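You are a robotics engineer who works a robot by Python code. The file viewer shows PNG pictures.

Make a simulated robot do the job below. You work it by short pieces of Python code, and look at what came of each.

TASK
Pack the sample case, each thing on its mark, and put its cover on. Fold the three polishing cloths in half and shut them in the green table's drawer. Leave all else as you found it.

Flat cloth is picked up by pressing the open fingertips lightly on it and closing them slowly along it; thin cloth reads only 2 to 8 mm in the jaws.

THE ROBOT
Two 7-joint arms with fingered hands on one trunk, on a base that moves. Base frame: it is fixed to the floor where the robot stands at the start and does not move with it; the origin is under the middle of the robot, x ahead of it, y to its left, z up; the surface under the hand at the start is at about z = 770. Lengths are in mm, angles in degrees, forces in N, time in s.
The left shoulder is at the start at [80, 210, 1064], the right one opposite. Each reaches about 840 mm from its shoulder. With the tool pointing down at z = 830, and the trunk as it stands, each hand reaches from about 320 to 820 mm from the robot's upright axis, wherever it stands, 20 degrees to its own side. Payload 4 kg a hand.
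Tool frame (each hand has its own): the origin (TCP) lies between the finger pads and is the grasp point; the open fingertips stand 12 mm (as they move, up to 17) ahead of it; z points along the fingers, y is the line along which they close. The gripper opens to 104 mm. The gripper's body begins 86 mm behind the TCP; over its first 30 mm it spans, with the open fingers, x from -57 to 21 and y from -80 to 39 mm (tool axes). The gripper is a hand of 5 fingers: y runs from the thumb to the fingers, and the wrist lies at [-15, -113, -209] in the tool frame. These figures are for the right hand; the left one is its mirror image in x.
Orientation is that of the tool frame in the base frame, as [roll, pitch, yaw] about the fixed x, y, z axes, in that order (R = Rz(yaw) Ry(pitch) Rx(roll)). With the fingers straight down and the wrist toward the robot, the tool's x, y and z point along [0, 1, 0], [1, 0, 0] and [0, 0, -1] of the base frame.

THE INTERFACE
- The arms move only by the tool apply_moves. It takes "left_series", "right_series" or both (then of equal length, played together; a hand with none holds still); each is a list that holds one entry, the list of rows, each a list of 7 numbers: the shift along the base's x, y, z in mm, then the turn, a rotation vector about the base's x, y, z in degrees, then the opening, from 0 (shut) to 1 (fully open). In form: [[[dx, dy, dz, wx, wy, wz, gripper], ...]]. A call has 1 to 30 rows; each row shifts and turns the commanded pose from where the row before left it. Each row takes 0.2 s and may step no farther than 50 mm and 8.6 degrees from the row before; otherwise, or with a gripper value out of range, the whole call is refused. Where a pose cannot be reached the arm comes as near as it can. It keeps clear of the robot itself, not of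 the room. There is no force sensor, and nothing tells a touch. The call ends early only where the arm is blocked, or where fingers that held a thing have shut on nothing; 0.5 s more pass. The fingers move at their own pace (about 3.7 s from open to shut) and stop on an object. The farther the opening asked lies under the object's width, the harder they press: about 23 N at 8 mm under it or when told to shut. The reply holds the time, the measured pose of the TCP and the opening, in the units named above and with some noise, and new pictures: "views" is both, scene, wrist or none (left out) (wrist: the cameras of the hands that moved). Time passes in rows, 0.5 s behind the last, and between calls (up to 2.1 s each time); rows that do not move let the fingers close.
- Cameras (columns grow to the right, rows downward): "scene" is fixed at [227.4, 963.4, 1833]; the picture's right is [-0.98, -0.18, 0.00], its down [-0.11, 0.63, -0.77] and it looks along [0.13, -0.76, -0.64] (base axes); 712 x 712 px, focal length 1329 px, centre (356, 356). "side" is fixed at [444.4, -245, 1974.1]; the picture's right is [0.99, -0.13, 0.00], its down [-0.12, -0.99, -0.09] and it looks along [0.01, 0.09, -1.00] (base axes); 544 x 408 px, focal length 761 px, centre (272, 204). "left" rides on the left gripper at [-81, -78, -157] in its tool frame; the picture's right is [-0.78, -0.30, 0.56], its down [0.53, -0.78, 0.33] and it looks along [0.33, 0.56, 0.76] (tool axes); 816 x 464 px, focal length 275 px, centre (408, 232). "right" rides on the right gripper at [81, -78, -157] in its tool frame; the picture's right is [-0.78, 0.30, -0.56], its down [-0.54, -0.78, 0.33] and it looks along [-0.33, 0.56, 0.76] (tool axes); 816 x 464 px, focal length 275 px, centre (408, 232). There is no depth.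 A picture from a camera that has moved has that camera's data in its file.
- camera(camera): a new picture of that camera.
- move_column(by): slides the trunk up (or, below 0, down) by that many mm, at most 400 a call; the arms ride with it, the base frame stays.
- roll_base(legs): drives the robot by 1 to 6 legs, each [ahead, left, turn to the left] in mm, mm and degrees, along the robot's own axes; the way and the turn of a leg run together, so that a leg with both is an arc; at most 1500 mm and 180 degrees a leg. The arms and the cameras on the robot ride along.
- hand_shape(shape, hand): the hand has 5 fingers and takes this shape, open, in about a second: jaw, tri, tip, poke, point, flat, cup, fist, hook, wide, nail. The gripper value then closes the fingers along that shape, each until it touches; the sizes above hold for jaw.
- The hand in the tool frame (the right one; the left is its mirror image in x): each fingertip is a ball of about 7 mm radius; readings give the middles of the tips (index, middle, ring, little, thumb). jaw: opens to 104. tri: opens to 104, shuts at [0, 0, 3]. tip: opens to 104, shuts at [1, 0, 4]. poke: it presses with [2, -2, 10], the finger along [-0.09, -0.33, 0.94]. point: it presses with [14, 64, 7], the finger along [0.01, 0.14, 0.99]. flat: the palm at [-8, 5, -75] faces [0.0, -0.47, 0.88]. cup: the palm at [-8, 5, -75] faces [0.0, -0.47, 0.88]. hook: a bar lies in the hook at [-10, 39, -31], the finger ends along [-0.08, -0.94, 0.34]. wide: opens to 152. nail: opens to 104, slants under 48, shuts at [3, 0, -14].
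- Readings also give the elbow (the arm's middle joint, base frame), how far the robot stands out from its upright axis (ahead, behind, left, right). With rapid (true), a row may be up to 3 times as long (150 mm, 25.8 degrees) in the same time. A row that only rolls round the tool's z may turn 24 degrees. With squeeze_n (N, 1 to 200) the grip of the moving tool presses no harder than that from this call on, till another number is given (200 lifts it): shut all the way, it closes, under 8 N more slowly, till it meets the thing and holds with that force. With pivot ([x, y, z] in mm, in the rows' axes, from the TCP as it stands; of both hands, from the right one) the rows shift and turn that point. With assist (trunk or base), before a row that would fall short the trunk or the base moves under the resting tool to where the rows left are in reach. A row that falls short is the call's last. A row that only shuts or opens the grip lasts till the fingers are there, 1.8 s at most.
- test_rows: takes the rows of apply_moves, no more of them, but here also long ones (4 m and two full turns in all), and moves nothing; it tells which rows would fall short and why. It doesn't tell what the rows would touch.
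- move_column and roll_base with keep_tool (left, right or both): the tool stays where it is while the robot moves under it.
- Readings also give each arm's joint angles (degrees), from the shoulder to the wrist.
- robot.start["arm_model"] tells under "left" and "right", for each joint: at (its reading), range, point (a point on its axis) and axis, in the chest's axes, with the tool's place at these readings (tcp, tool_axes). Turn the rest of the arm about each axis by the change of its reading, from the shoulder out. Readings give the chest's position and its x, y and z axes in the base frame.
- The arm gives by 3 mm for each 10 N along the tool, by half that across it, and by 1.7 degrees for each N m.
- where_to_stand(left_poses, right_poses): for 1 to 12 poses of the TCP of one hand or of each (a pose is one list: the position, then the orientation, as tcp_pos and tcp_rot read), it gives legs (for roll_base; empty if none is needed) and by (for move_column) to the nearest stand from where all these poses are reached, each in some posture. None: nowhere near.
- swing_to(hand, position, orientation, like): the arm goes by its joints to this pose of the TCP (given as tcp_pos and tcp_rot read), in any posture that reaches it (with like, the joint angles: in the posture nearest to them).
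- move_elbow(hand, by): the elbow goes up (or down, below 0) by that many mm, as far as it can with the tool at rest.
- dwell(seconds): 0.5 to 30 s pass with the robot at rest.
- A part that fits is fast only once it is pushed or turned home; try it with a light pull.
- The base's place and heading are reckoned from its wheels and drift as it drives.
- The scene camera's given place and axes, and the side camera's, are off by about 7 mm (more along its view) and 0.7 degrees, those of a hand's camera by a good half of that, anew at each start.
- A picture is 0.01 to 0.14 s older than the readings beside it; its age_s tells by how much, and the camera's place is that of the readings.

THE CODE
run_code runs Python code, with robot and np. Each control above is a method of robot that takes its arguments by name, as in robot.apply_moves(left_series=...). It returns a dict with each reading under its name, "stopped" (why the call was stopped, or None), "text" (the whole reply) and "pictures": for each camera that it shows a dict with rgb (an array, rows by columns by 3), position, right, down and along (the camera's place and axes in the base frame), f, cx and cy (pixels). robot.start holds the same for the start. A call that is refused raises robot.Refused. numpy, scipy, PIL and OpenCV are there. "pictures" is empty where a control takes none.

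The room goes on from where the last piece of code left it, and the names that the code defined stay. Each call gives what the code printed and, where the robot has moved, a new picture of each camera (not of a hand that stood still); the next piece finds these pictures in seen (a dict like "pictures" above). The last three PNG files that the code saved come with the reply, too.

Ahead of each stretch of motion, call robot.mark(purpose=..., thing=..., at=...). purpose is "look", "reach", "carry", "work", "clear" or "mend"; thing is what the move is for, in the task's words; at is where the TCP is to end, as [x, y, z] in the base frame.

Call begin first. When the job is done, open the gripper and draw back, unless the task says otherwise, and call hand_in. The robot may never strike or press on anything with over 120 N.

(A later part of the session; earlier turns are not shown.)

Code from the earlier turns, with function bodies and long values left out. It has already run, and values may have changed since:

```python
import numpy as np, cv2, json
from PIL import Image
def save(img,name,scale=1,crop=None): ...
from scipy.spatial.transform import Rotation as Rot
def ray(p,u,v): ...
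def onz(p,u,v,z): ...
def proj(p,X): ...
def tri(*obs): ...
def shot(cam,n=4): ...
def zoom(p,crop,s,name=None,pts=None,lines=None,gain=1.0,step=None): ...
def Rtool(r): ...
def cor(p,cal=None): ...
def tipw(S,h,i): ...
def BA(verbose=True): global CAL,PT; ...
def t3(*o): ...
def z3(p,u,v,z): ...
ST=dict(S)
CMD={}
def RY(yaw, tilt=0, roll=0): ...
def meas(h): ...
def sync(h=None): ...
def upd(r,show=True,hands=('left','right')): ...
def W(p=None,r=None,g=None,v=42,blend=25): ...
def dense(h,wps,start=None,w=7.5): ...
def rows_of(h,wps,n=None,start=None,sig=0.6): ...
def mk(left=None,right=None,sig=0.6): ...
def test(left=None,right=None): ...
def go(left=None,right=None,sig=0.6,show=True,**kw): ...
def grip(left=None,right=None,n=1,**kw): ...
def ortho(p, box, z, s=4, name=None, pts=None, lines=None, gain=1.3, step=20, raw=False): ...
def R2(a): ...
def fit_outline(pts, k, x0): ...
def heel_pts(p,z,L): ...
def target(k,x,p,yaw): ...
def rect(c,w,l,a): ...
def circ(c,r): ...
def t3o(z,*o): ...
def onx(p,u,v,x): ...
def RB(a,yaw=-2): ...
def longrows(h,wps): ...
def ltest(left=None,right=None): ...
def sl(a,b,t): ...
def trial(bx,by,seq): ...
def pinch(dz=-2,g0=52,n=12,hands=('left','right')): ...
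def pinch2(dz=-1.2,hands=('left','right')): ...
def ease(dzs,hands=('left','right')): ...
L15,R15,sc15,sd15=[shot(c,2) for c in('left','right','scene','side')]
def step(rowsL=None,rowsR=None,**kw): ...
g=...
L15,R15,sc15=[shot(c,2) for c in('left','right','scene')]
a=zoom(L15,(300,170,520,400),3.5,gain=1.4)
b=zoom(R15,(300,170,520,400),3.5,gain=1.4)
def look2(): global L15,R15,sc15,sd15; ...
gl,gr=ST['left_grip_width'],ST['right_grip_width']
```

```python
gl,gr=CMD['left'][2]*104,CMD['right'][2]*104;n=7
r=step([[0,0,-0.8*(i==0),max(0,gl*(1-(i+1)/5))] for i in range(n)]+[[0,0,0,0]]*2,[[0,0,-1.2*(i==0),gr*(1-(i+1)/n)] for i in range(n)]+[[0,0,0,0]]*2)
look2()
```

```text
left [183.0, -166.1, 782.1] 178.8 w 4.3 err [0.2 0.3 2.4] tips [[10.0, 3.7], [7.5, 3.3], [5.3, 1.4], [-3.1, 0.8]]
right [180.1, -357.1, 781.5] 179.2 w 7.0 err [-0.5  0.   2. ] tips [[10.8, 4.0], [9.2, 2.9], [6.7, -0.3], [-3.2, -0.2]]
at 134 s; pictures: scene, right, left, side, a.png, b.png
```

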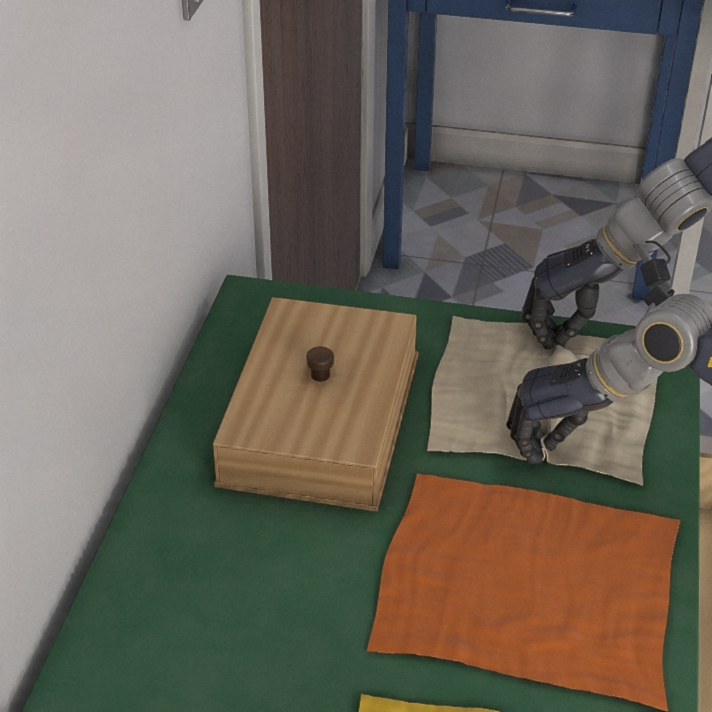

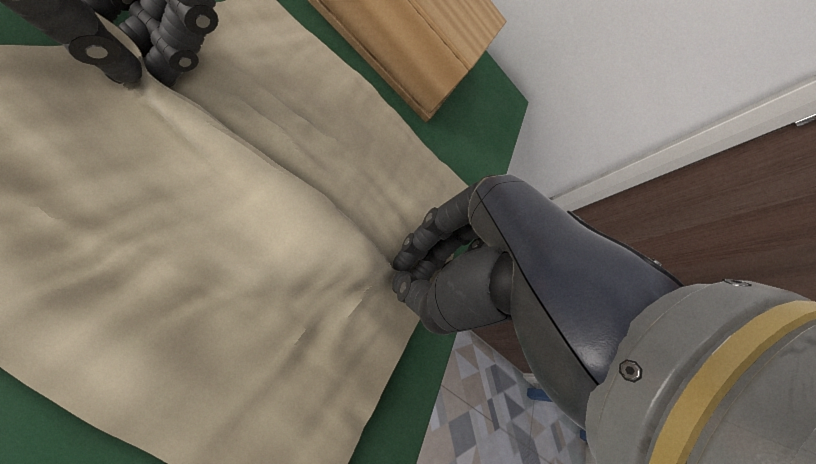

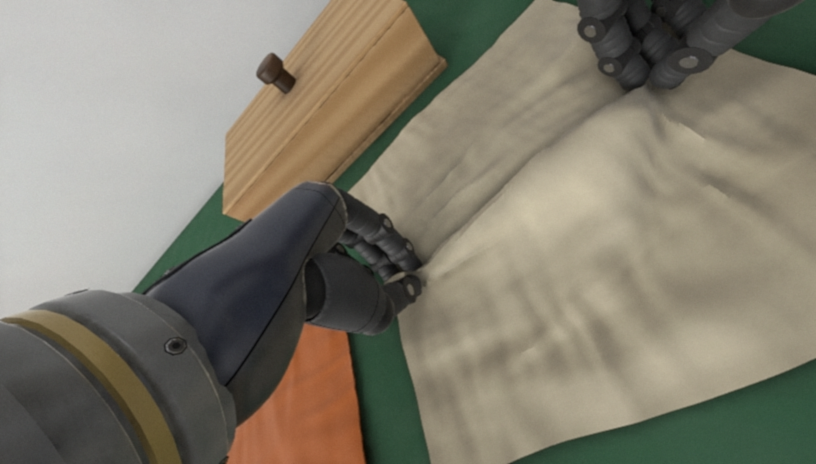

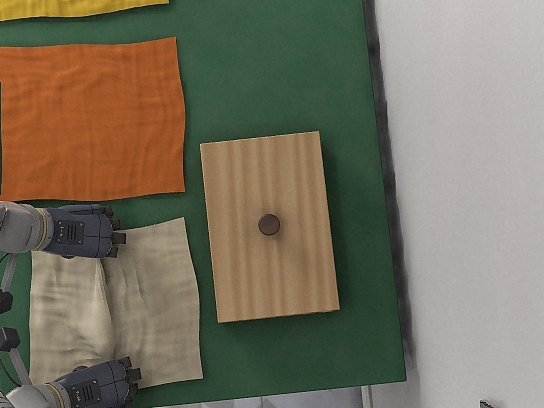

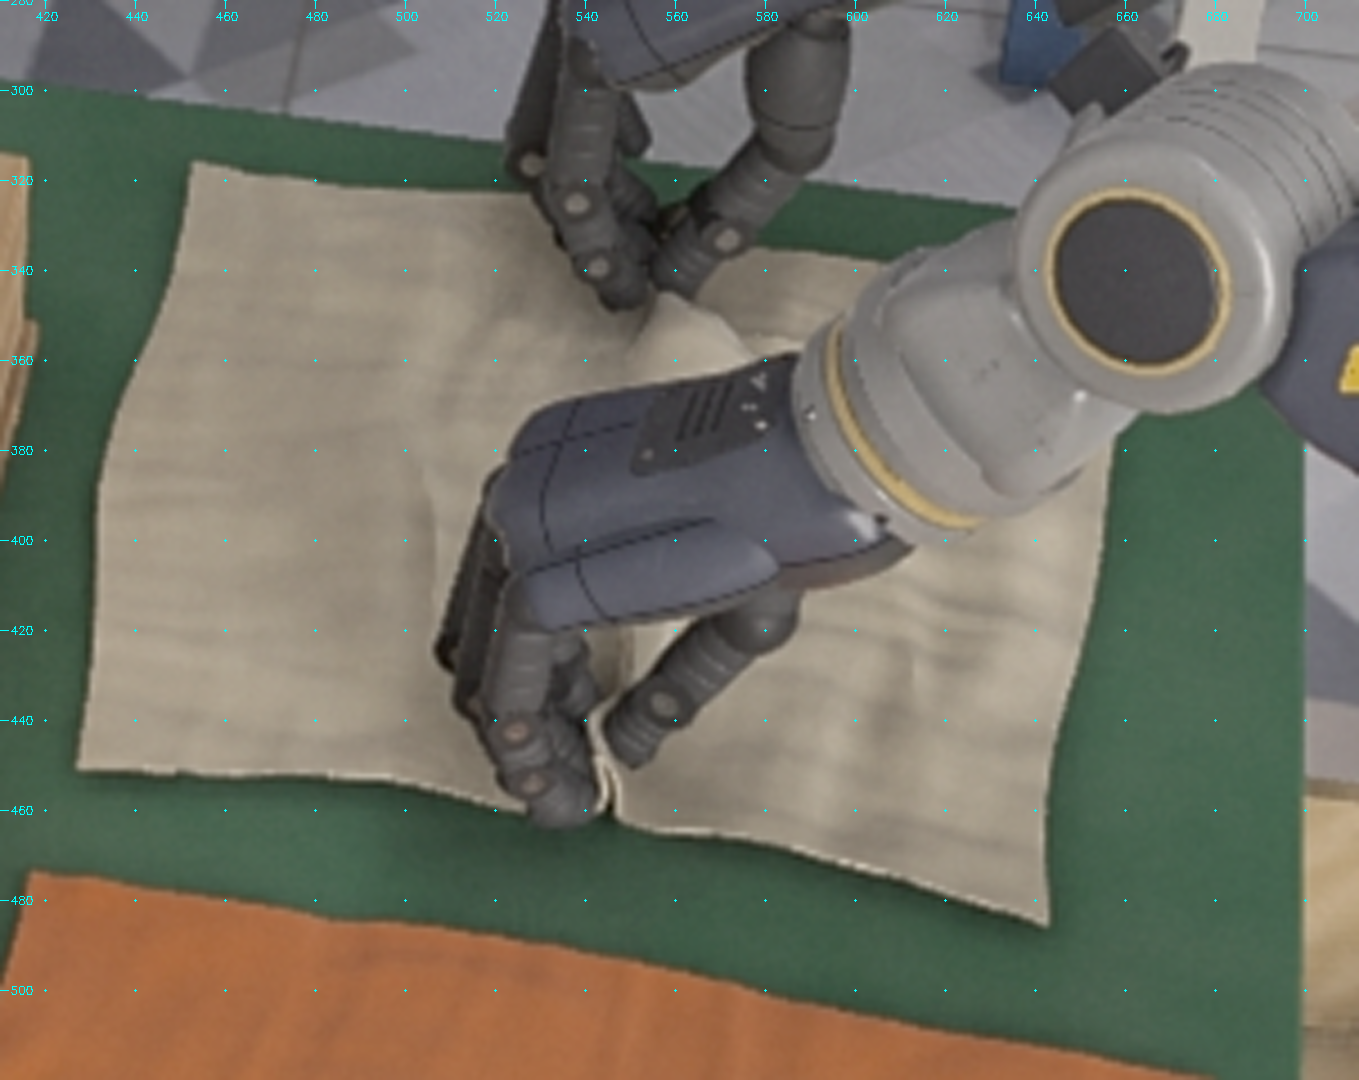

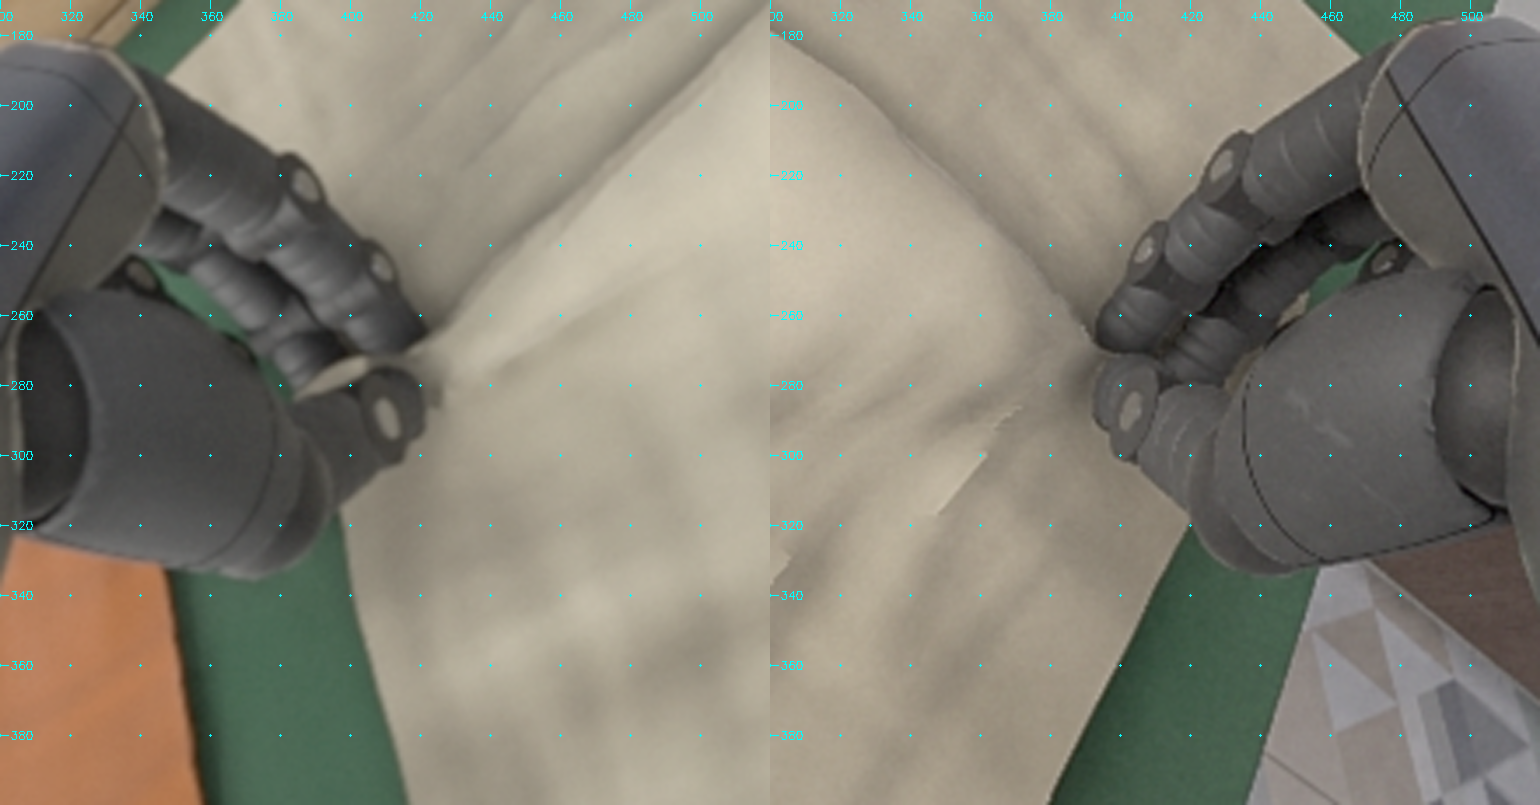

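```python
robot.mark(purpose='work',thing='fold the beige polishing cloth',at=[170,-165,940])
sync()
pl,pr=CMD['left'][0].copy(),CMD['right'][0].copy()
go(left=[W(pl+[0,0,15],v=7),W(pl+[0,0,60],v=15)],right=[W(pr+[0,0,15],v=7),W(pr+[0,0,60],v=15)])
look2()
```

```text
left [182.6, -166.8, 839.2] [179.0, 0.3, 79.9] w 3.5 elb [-190.0, 4.0, 966.0] q [-32.8, 47.4, 6.7, 54.9, -16.7, -65.6, 19.1]
right [180.2, -356.7, 839.5] [179.4, -0.2, 95.9] w 3.9 elb [-162.0, -520.0, 1194.0] q [43.2, 90.3, -119.7, 73.4, 72.1, -28.6, 41.6]
t 135.5 chest [-440.3, -90.9, 1183.1] base [-443.3, -91.0, -1.1]
left err [-0.4 -0.7 -2.9] 0.2
right err [ 0.1  0.4 -2. ] 0.2
at 135 s; pictures: scene, right, left, side, a.png, b.png
```

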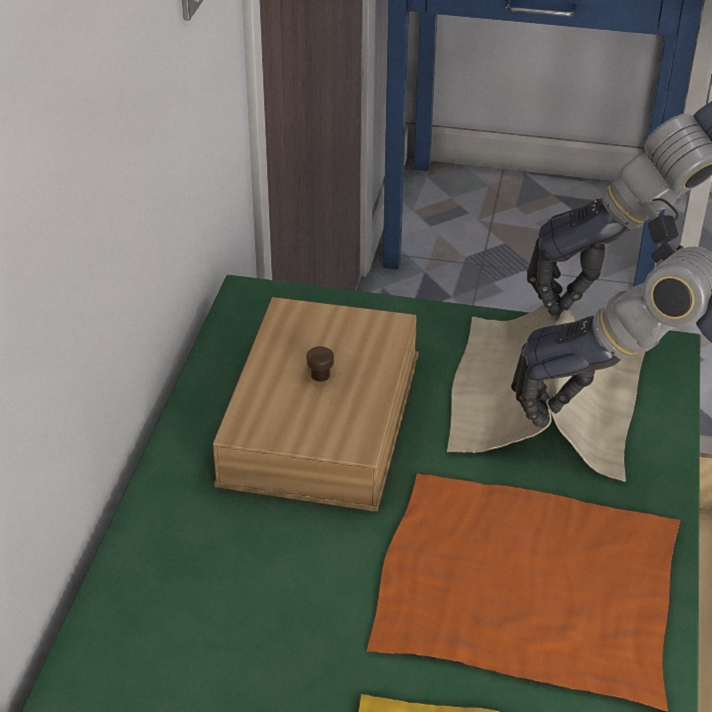

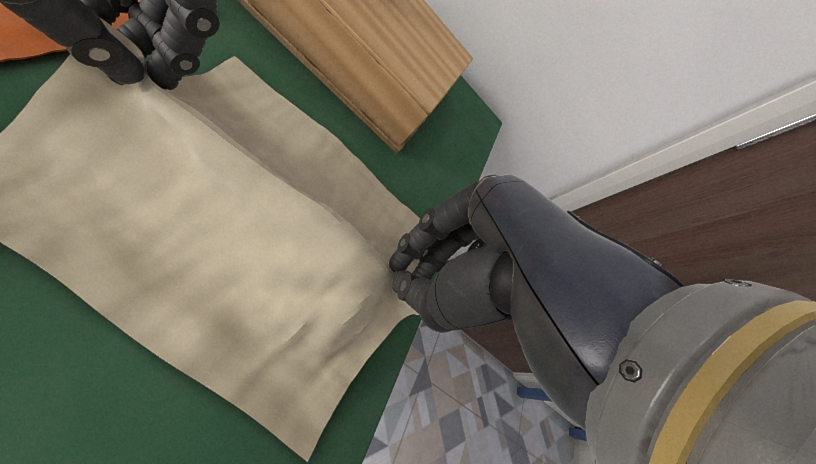

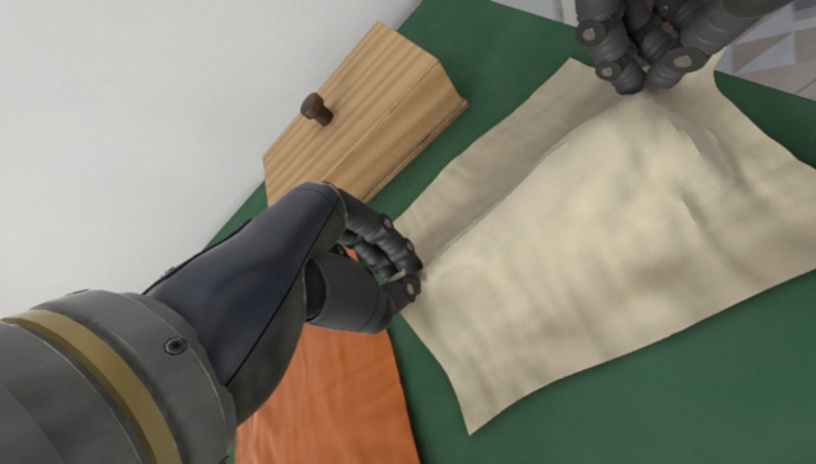

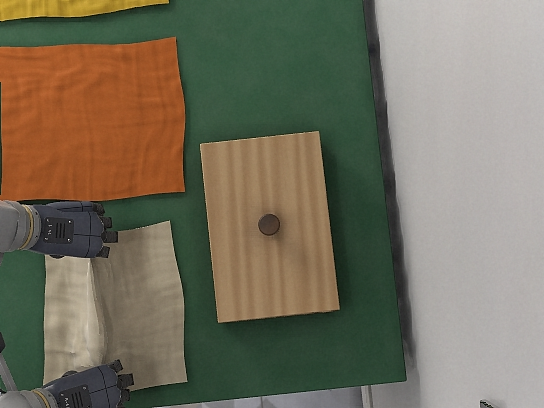

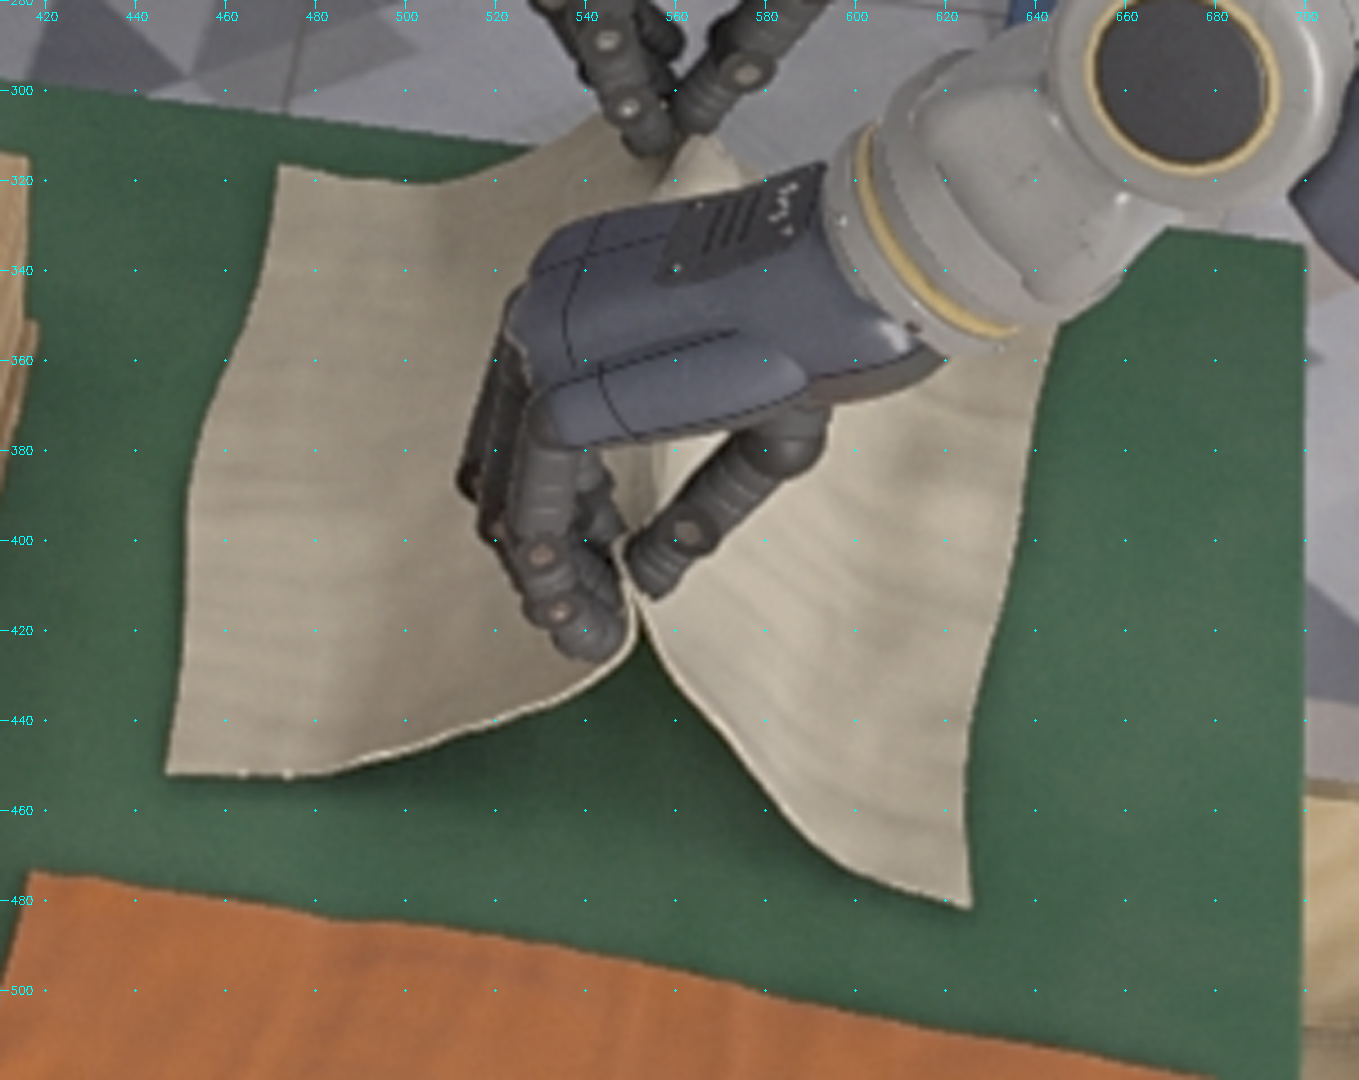

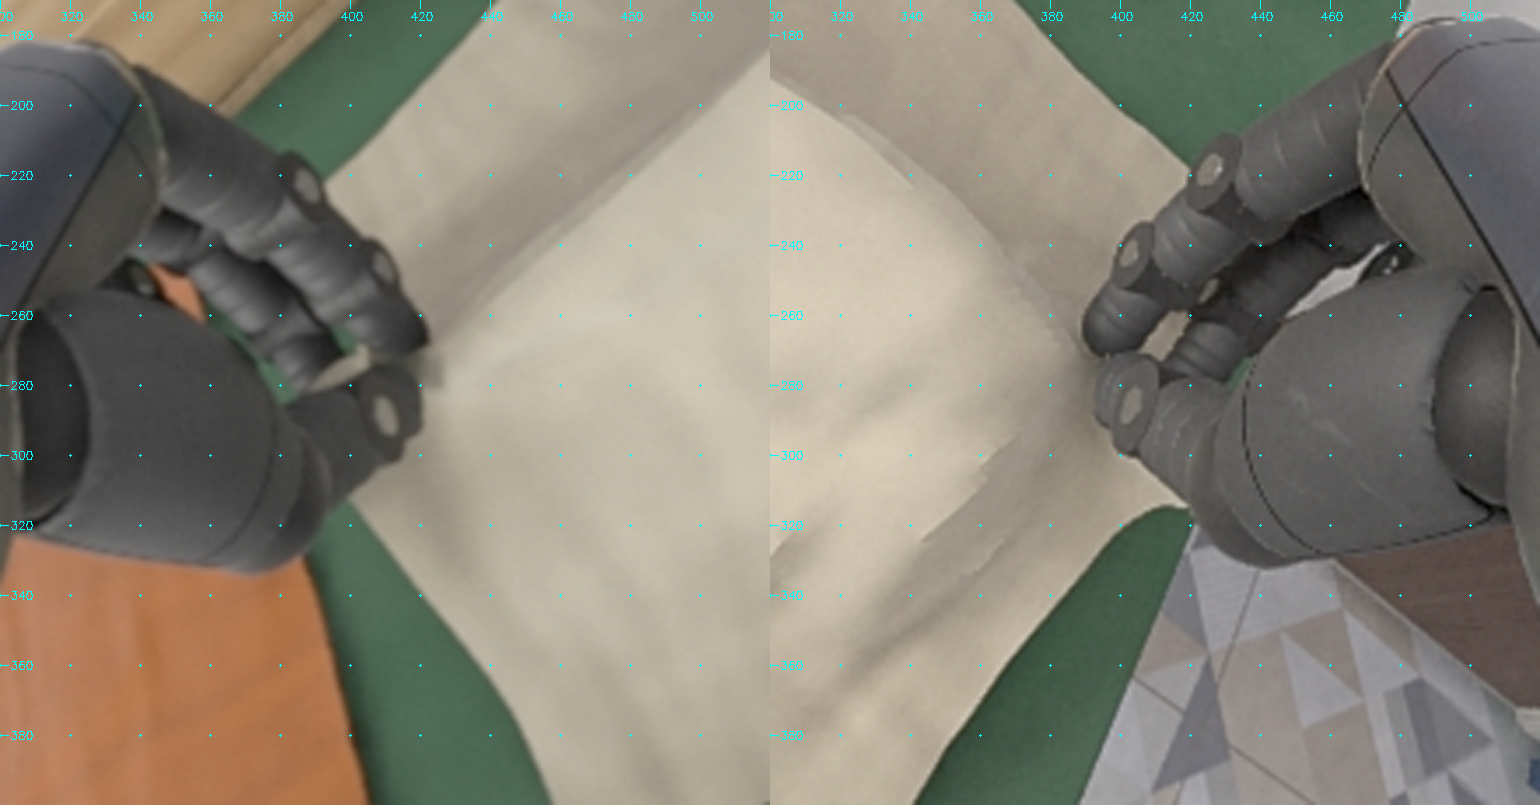

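```python
sync()
pl,pr=CMD['left'][0].copy(),CMD['right'][0].copy()
go(left=[W(pl+[-5,0,80],v=20),W(pl+[-40,15,110],v=20)],right=[W(pr+[-5,0,80],v=20),W(pr+[-40,15,110],v=20)])
L15,R15,sc15,sd15=[shot(c,2) for c in('left','right','scene','side')]
zoom(sc15,(450,200,712,500),4,'a.png',gain=1.3)
```

```text
left [143.2, -151.5, 949.5] [179.0, 0.2, 79.9] w 3.5 elb [-185.0, -6.0, 975.0] q [-34.2, 49.9, 6.3, 74.1, -16.3, -86.8, 14.6]
right [141.0, -342.1, 949.5] [179.3, -0.1, 95.9] w 2.0 elb [-204.0, -546.0, 1243.0] q [52.2, 100.4, -105.9, 89.9, 75.6, -42.8, 42.1]
t 137.8 chest [-440.5, -90.9, 1183.5] base [-443.3, -91.0, -1.1]
at 139 s; pictures: scene, right, left, side, a.png
```

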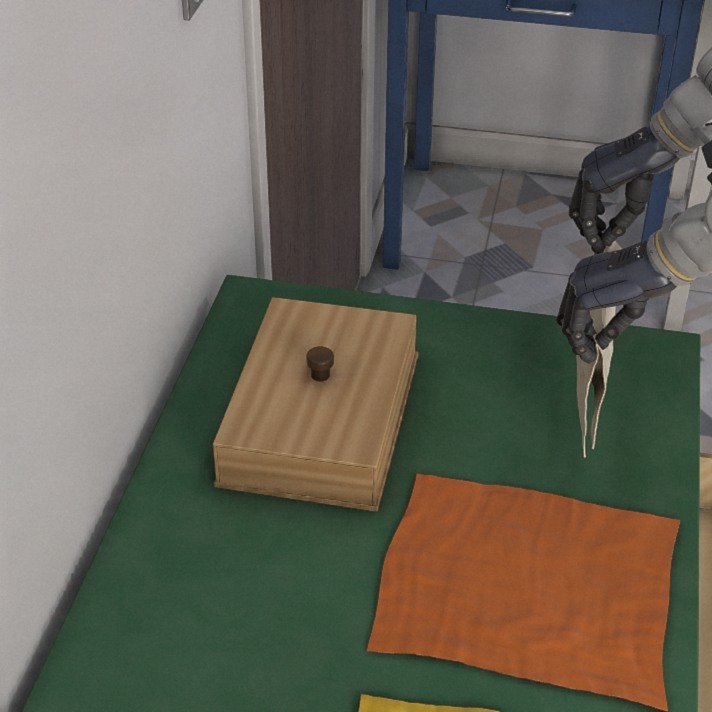

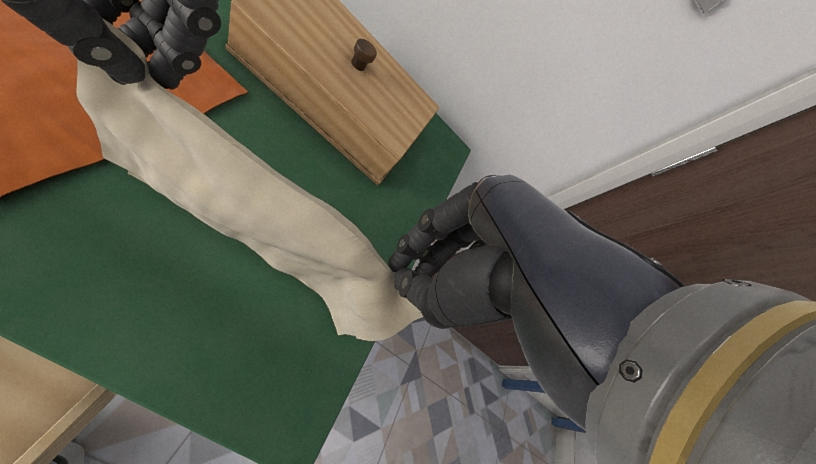

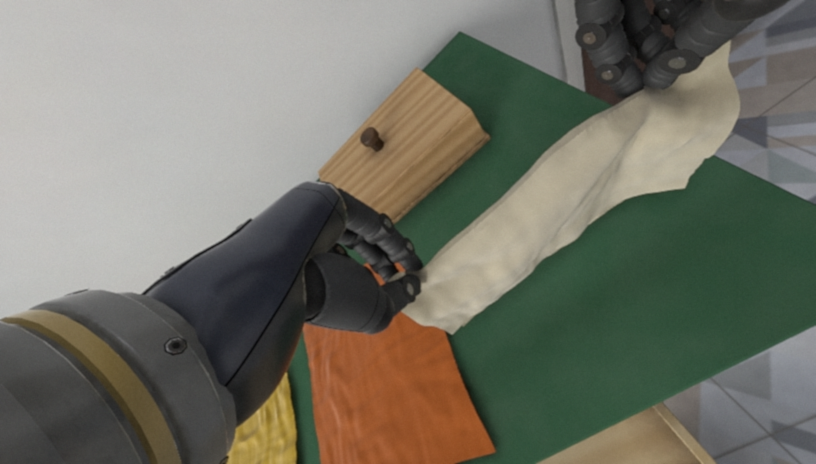

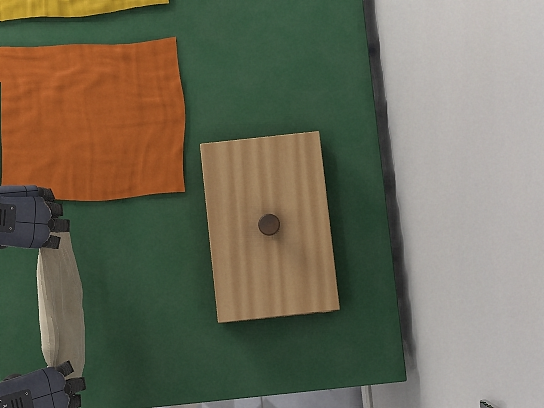

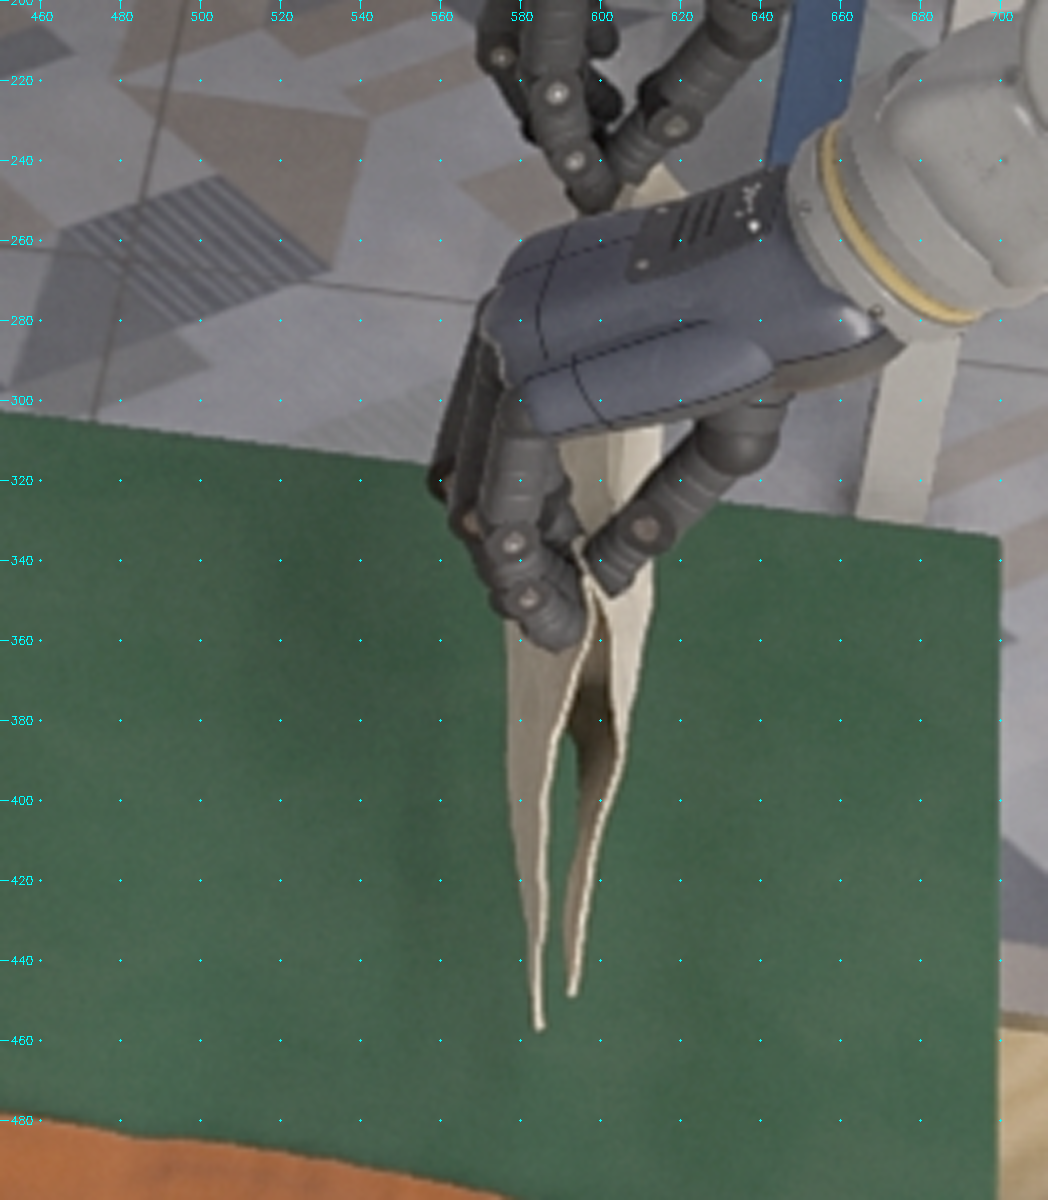

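```python
def ony(p,u,v,y):
    o,d=ray(cor(p),u,v);return o+d*(y-o[1])/d[1]
print(ony(sc15,584.5,457,-125),ony(sc15,593,449,-125))
zoom(R15,(0,300,400,464),3.5,'a.png',gain=1.4);zoom(L15,(480,300,816,464),3.5,'b.png',gain=1.4)
sync();DH=CMD['left'][0]-CMD['right'][0];DH[2]=0;print(DH)
def both(seq,yl=80,yr=96):
    # seq: (x,y,z of the middle between the hands, tilt, speed)
    T_=lambda t,yaw:Rot.from_euler('y',-t,degrees=True)*RY(yaw)
    return dict(left=[W(np.array(s[:3])+DH/2,T_(s[3],yl),v=s[4]) for s in seq],right=[W(np.array(s[:3])-DH/2,T_(s[3],yr),v=s[4]) for s in seq])
away=[(20,-120,950,0,30),(-120,-42,920,-10,30),(-185,-38,870,-12,25),(-203,-38,815,-12,20),(-173,-39,790,-12,15),(-90,-42,705,-12,15),(-68,-43,688,-12,10)]
toward=[(20,-120,950,0,30),(-30,-42,920,0,30),(-25,-42,815,0,25),(-55,-41,790,0,15),(-140,-39,705,0,15),(-162,-38,688,0,10)]
ltest(**both(away));ltest(**both(toward))
```

```text
[ 142.9 -125.   802.1] [ 135.1 -125.   815.7]
[  2.2 190.6   0. ]
["left hand would fall short: row 3 (row 3: the arm would meet the robot's body; short by 10.0 mm and 0.0 degrees; another posture of the arm reaches the last pose; with assist the robot looks for a place from which the rows are in reach)", 'left fingertips at the last pose, as now bent (base frame): [[-60.0, 43.0, 682.0], [-58.0, 62.0, 683.0], [-59.0, 78.0, 685.0], [-52.0, 93.0, 697.0], [-70.0, 51.0, 688.0]]']
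['every row is in reach', 'left fingertips at the last pose, as now bent (base frame): [[-153.0, 48.0, 684.0], [-151.0, 67.0, 685.0], [-153.0, 83.0, 687.0], [-148.0, 98.0, 700.0], [-164.0, 56.0, 687.0]]']
at 139 s; pictures: scene, side, a.png, b.png
```

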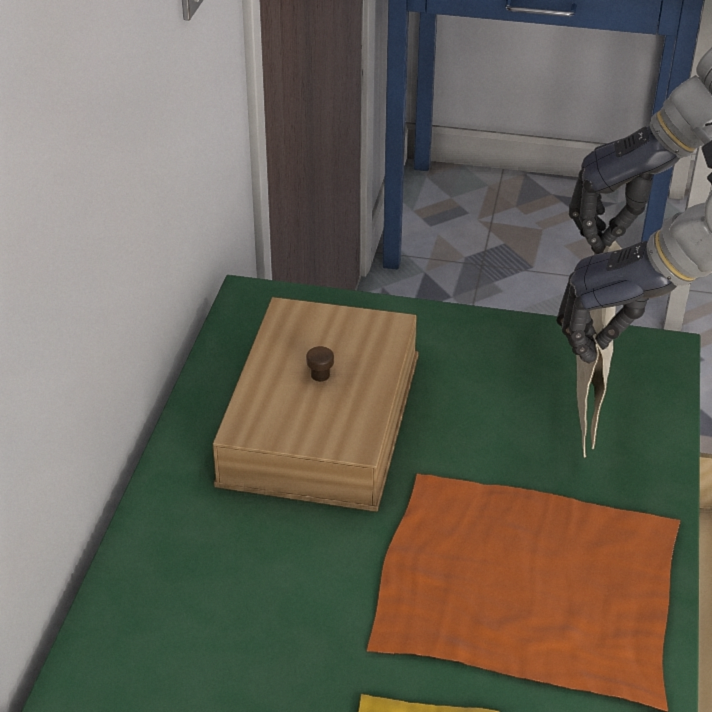

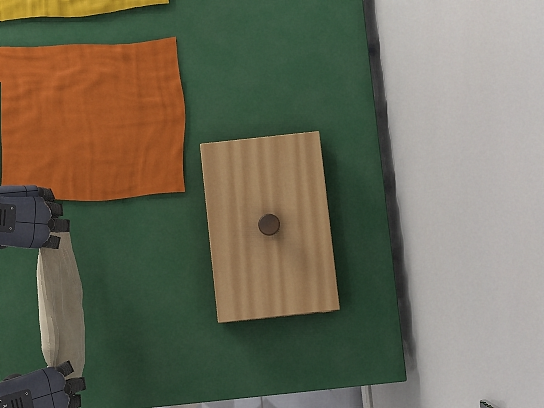

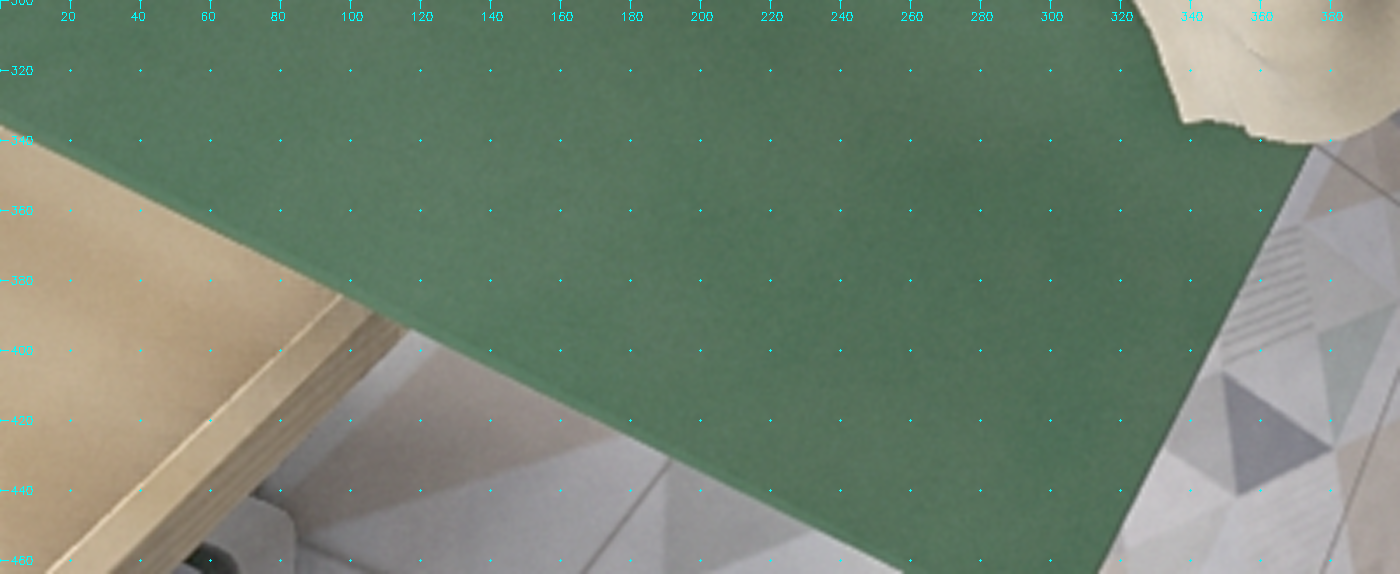

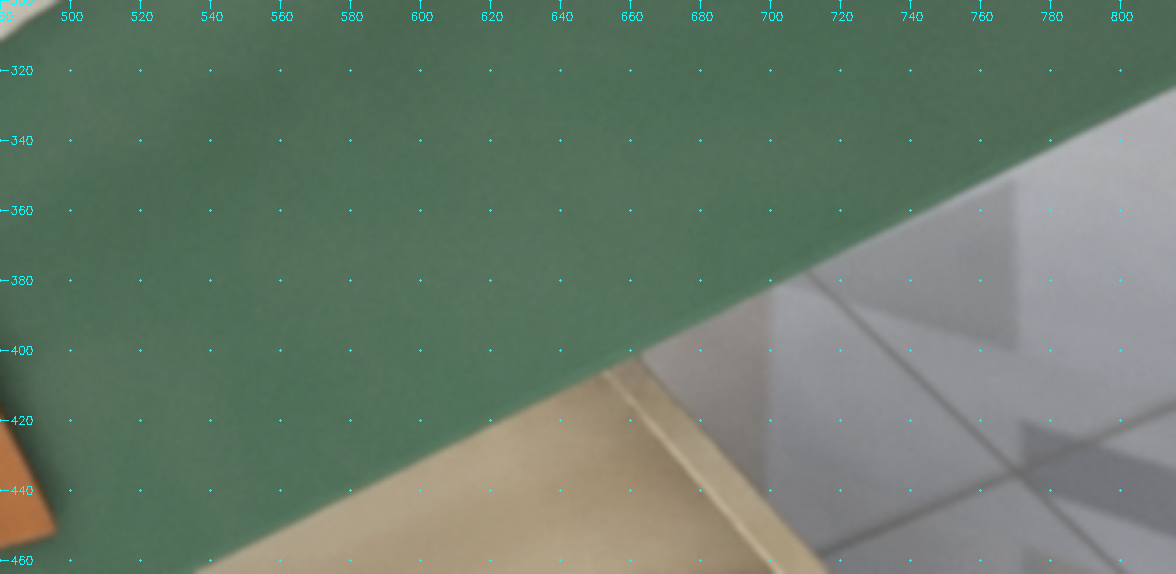

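```python
for z in (725,730,735): print(z,z3(R15,97.5,384.5,z),z3(L15,652.5,406,z),z3(R15,13,463,z),z3(L15,702,463,z))
print('edge',z3(R15,0,336,770),z3(R15,258,463,770),z3(L15,536,463,770),z3(L15,815,325,770))
away=[(20,-130,950,0,30),(-55,-60,935,-6,30),(-135,-42,875,-12,25),(-200,-38,822,-12,20),(-170,-39,795,-12,15),(-88,-42,708,-12,15),(-68,-43,688,-12,10)]
r=test(**both(away))
ltest(**both(away))
```

```text
725 [   0.1 -216.1  725. ] [   2.  -219.8  725. ] [ -57.6 -213.5  725. ] [ -43.  -218.3  725. ]
730 [   0.7 -216.8  730. ] [   2.6 -219.8  730. ] [ -56.1 -214.3  730. ] [ -41.8 -218.3  730. ]
735 [   1.4 -217.5  735. ] [   3.2 -219.8  735. ] [ -54.7 -215.   735. ] [ -40.6 -218.4  735. ]
edge [   8.3 -153.9  770. ] [   2.4 -365.6  770. ] [  12.2 -105.6  770. ] [   3.  -343.5  770. ]
rows [33, 33]
every row is in reach
left fingertips at the last pose, as now bent (base frame): [[-75.0, 43.0, 697.0], [-73.0, 62.0, 698.0], [-74.0, 78.0, 700.0], [-67.0, 93.0, 712.0], [-84.0, 51.0, 702.0]]
right fingertips at the last pose, as now bent (base frame): [[-76.0, -128.0, 697.0], [-75.0, -148.0, 697.0], [-77.0, -164.0, 701.0], [-72.0, -180.0, 712.0], [-84.0, -137.0, 703.0]]
['every row is in reach', 'left fingertips at the last pose, as now bent (base frame): [[-60.0, 43.0, 682.0], [-58.0, 62.0, 683.0], [-59.0, 78.0, 685.0], [-52.0, 93.0, 697.0], [-70.0, 51.0, 688.0]]']
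at 139 s; pictures: scene, side
```

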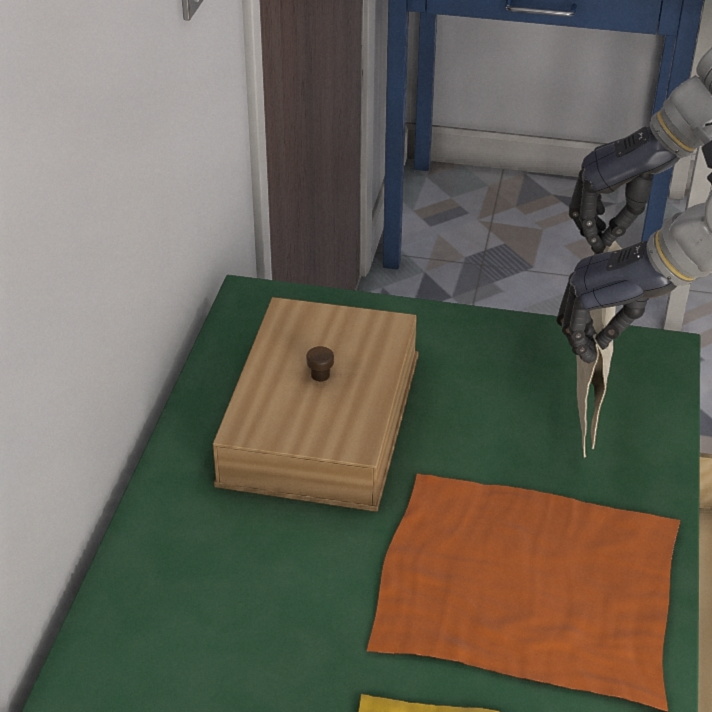

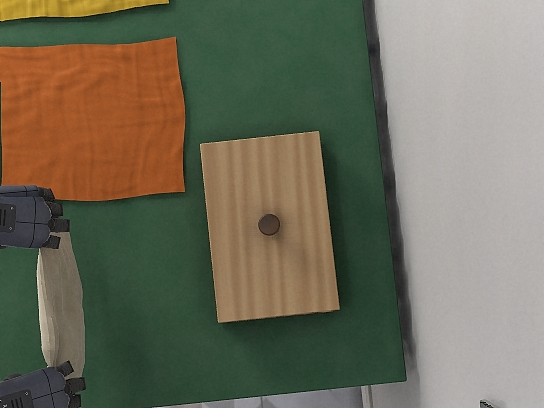

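```python
robot.mark(purpose='carry',thing='the beige polishing cloth',at=[-68,43,688])
go(**both([(20,-135,950,0,28),(-55,-66,935,-6,28),(-135,-50,875,-12,24),(-196,-47,826,-12,16)]))
L16,R16=[shot(c,2) for c in('left','right')]
zoom(L16,(250,0,816,464),2.5,'a.png',gain=1.4);zoom(R16,(0,0,566,464),2.5,'b.png',gain=1.4)
```

```text
left [-195.4, 49.3, 826.3] [-168.3, 2.0, 80.5] w 3.5 elb [-508.0, 204.0, 934.0] q [-30.2, -30.3, 7.2, 139.9, -1.4, -84.9, 16.0]
right [-197.5, -140.9, 825.9] [-168.2, -1.4, 95.9] w 2.0 elb [-91.0, -404.0, 1122.0] q [16.9, 76.1, -125.5, 131.4, 32.1, -86.1, 121.5]
t 143.5 chest [-442.5, -89.1, 1182.6] base [-443.3, -91.0, -1.1]
at 144 s; pictures: scene, right, left, side, a.png, b.png
```

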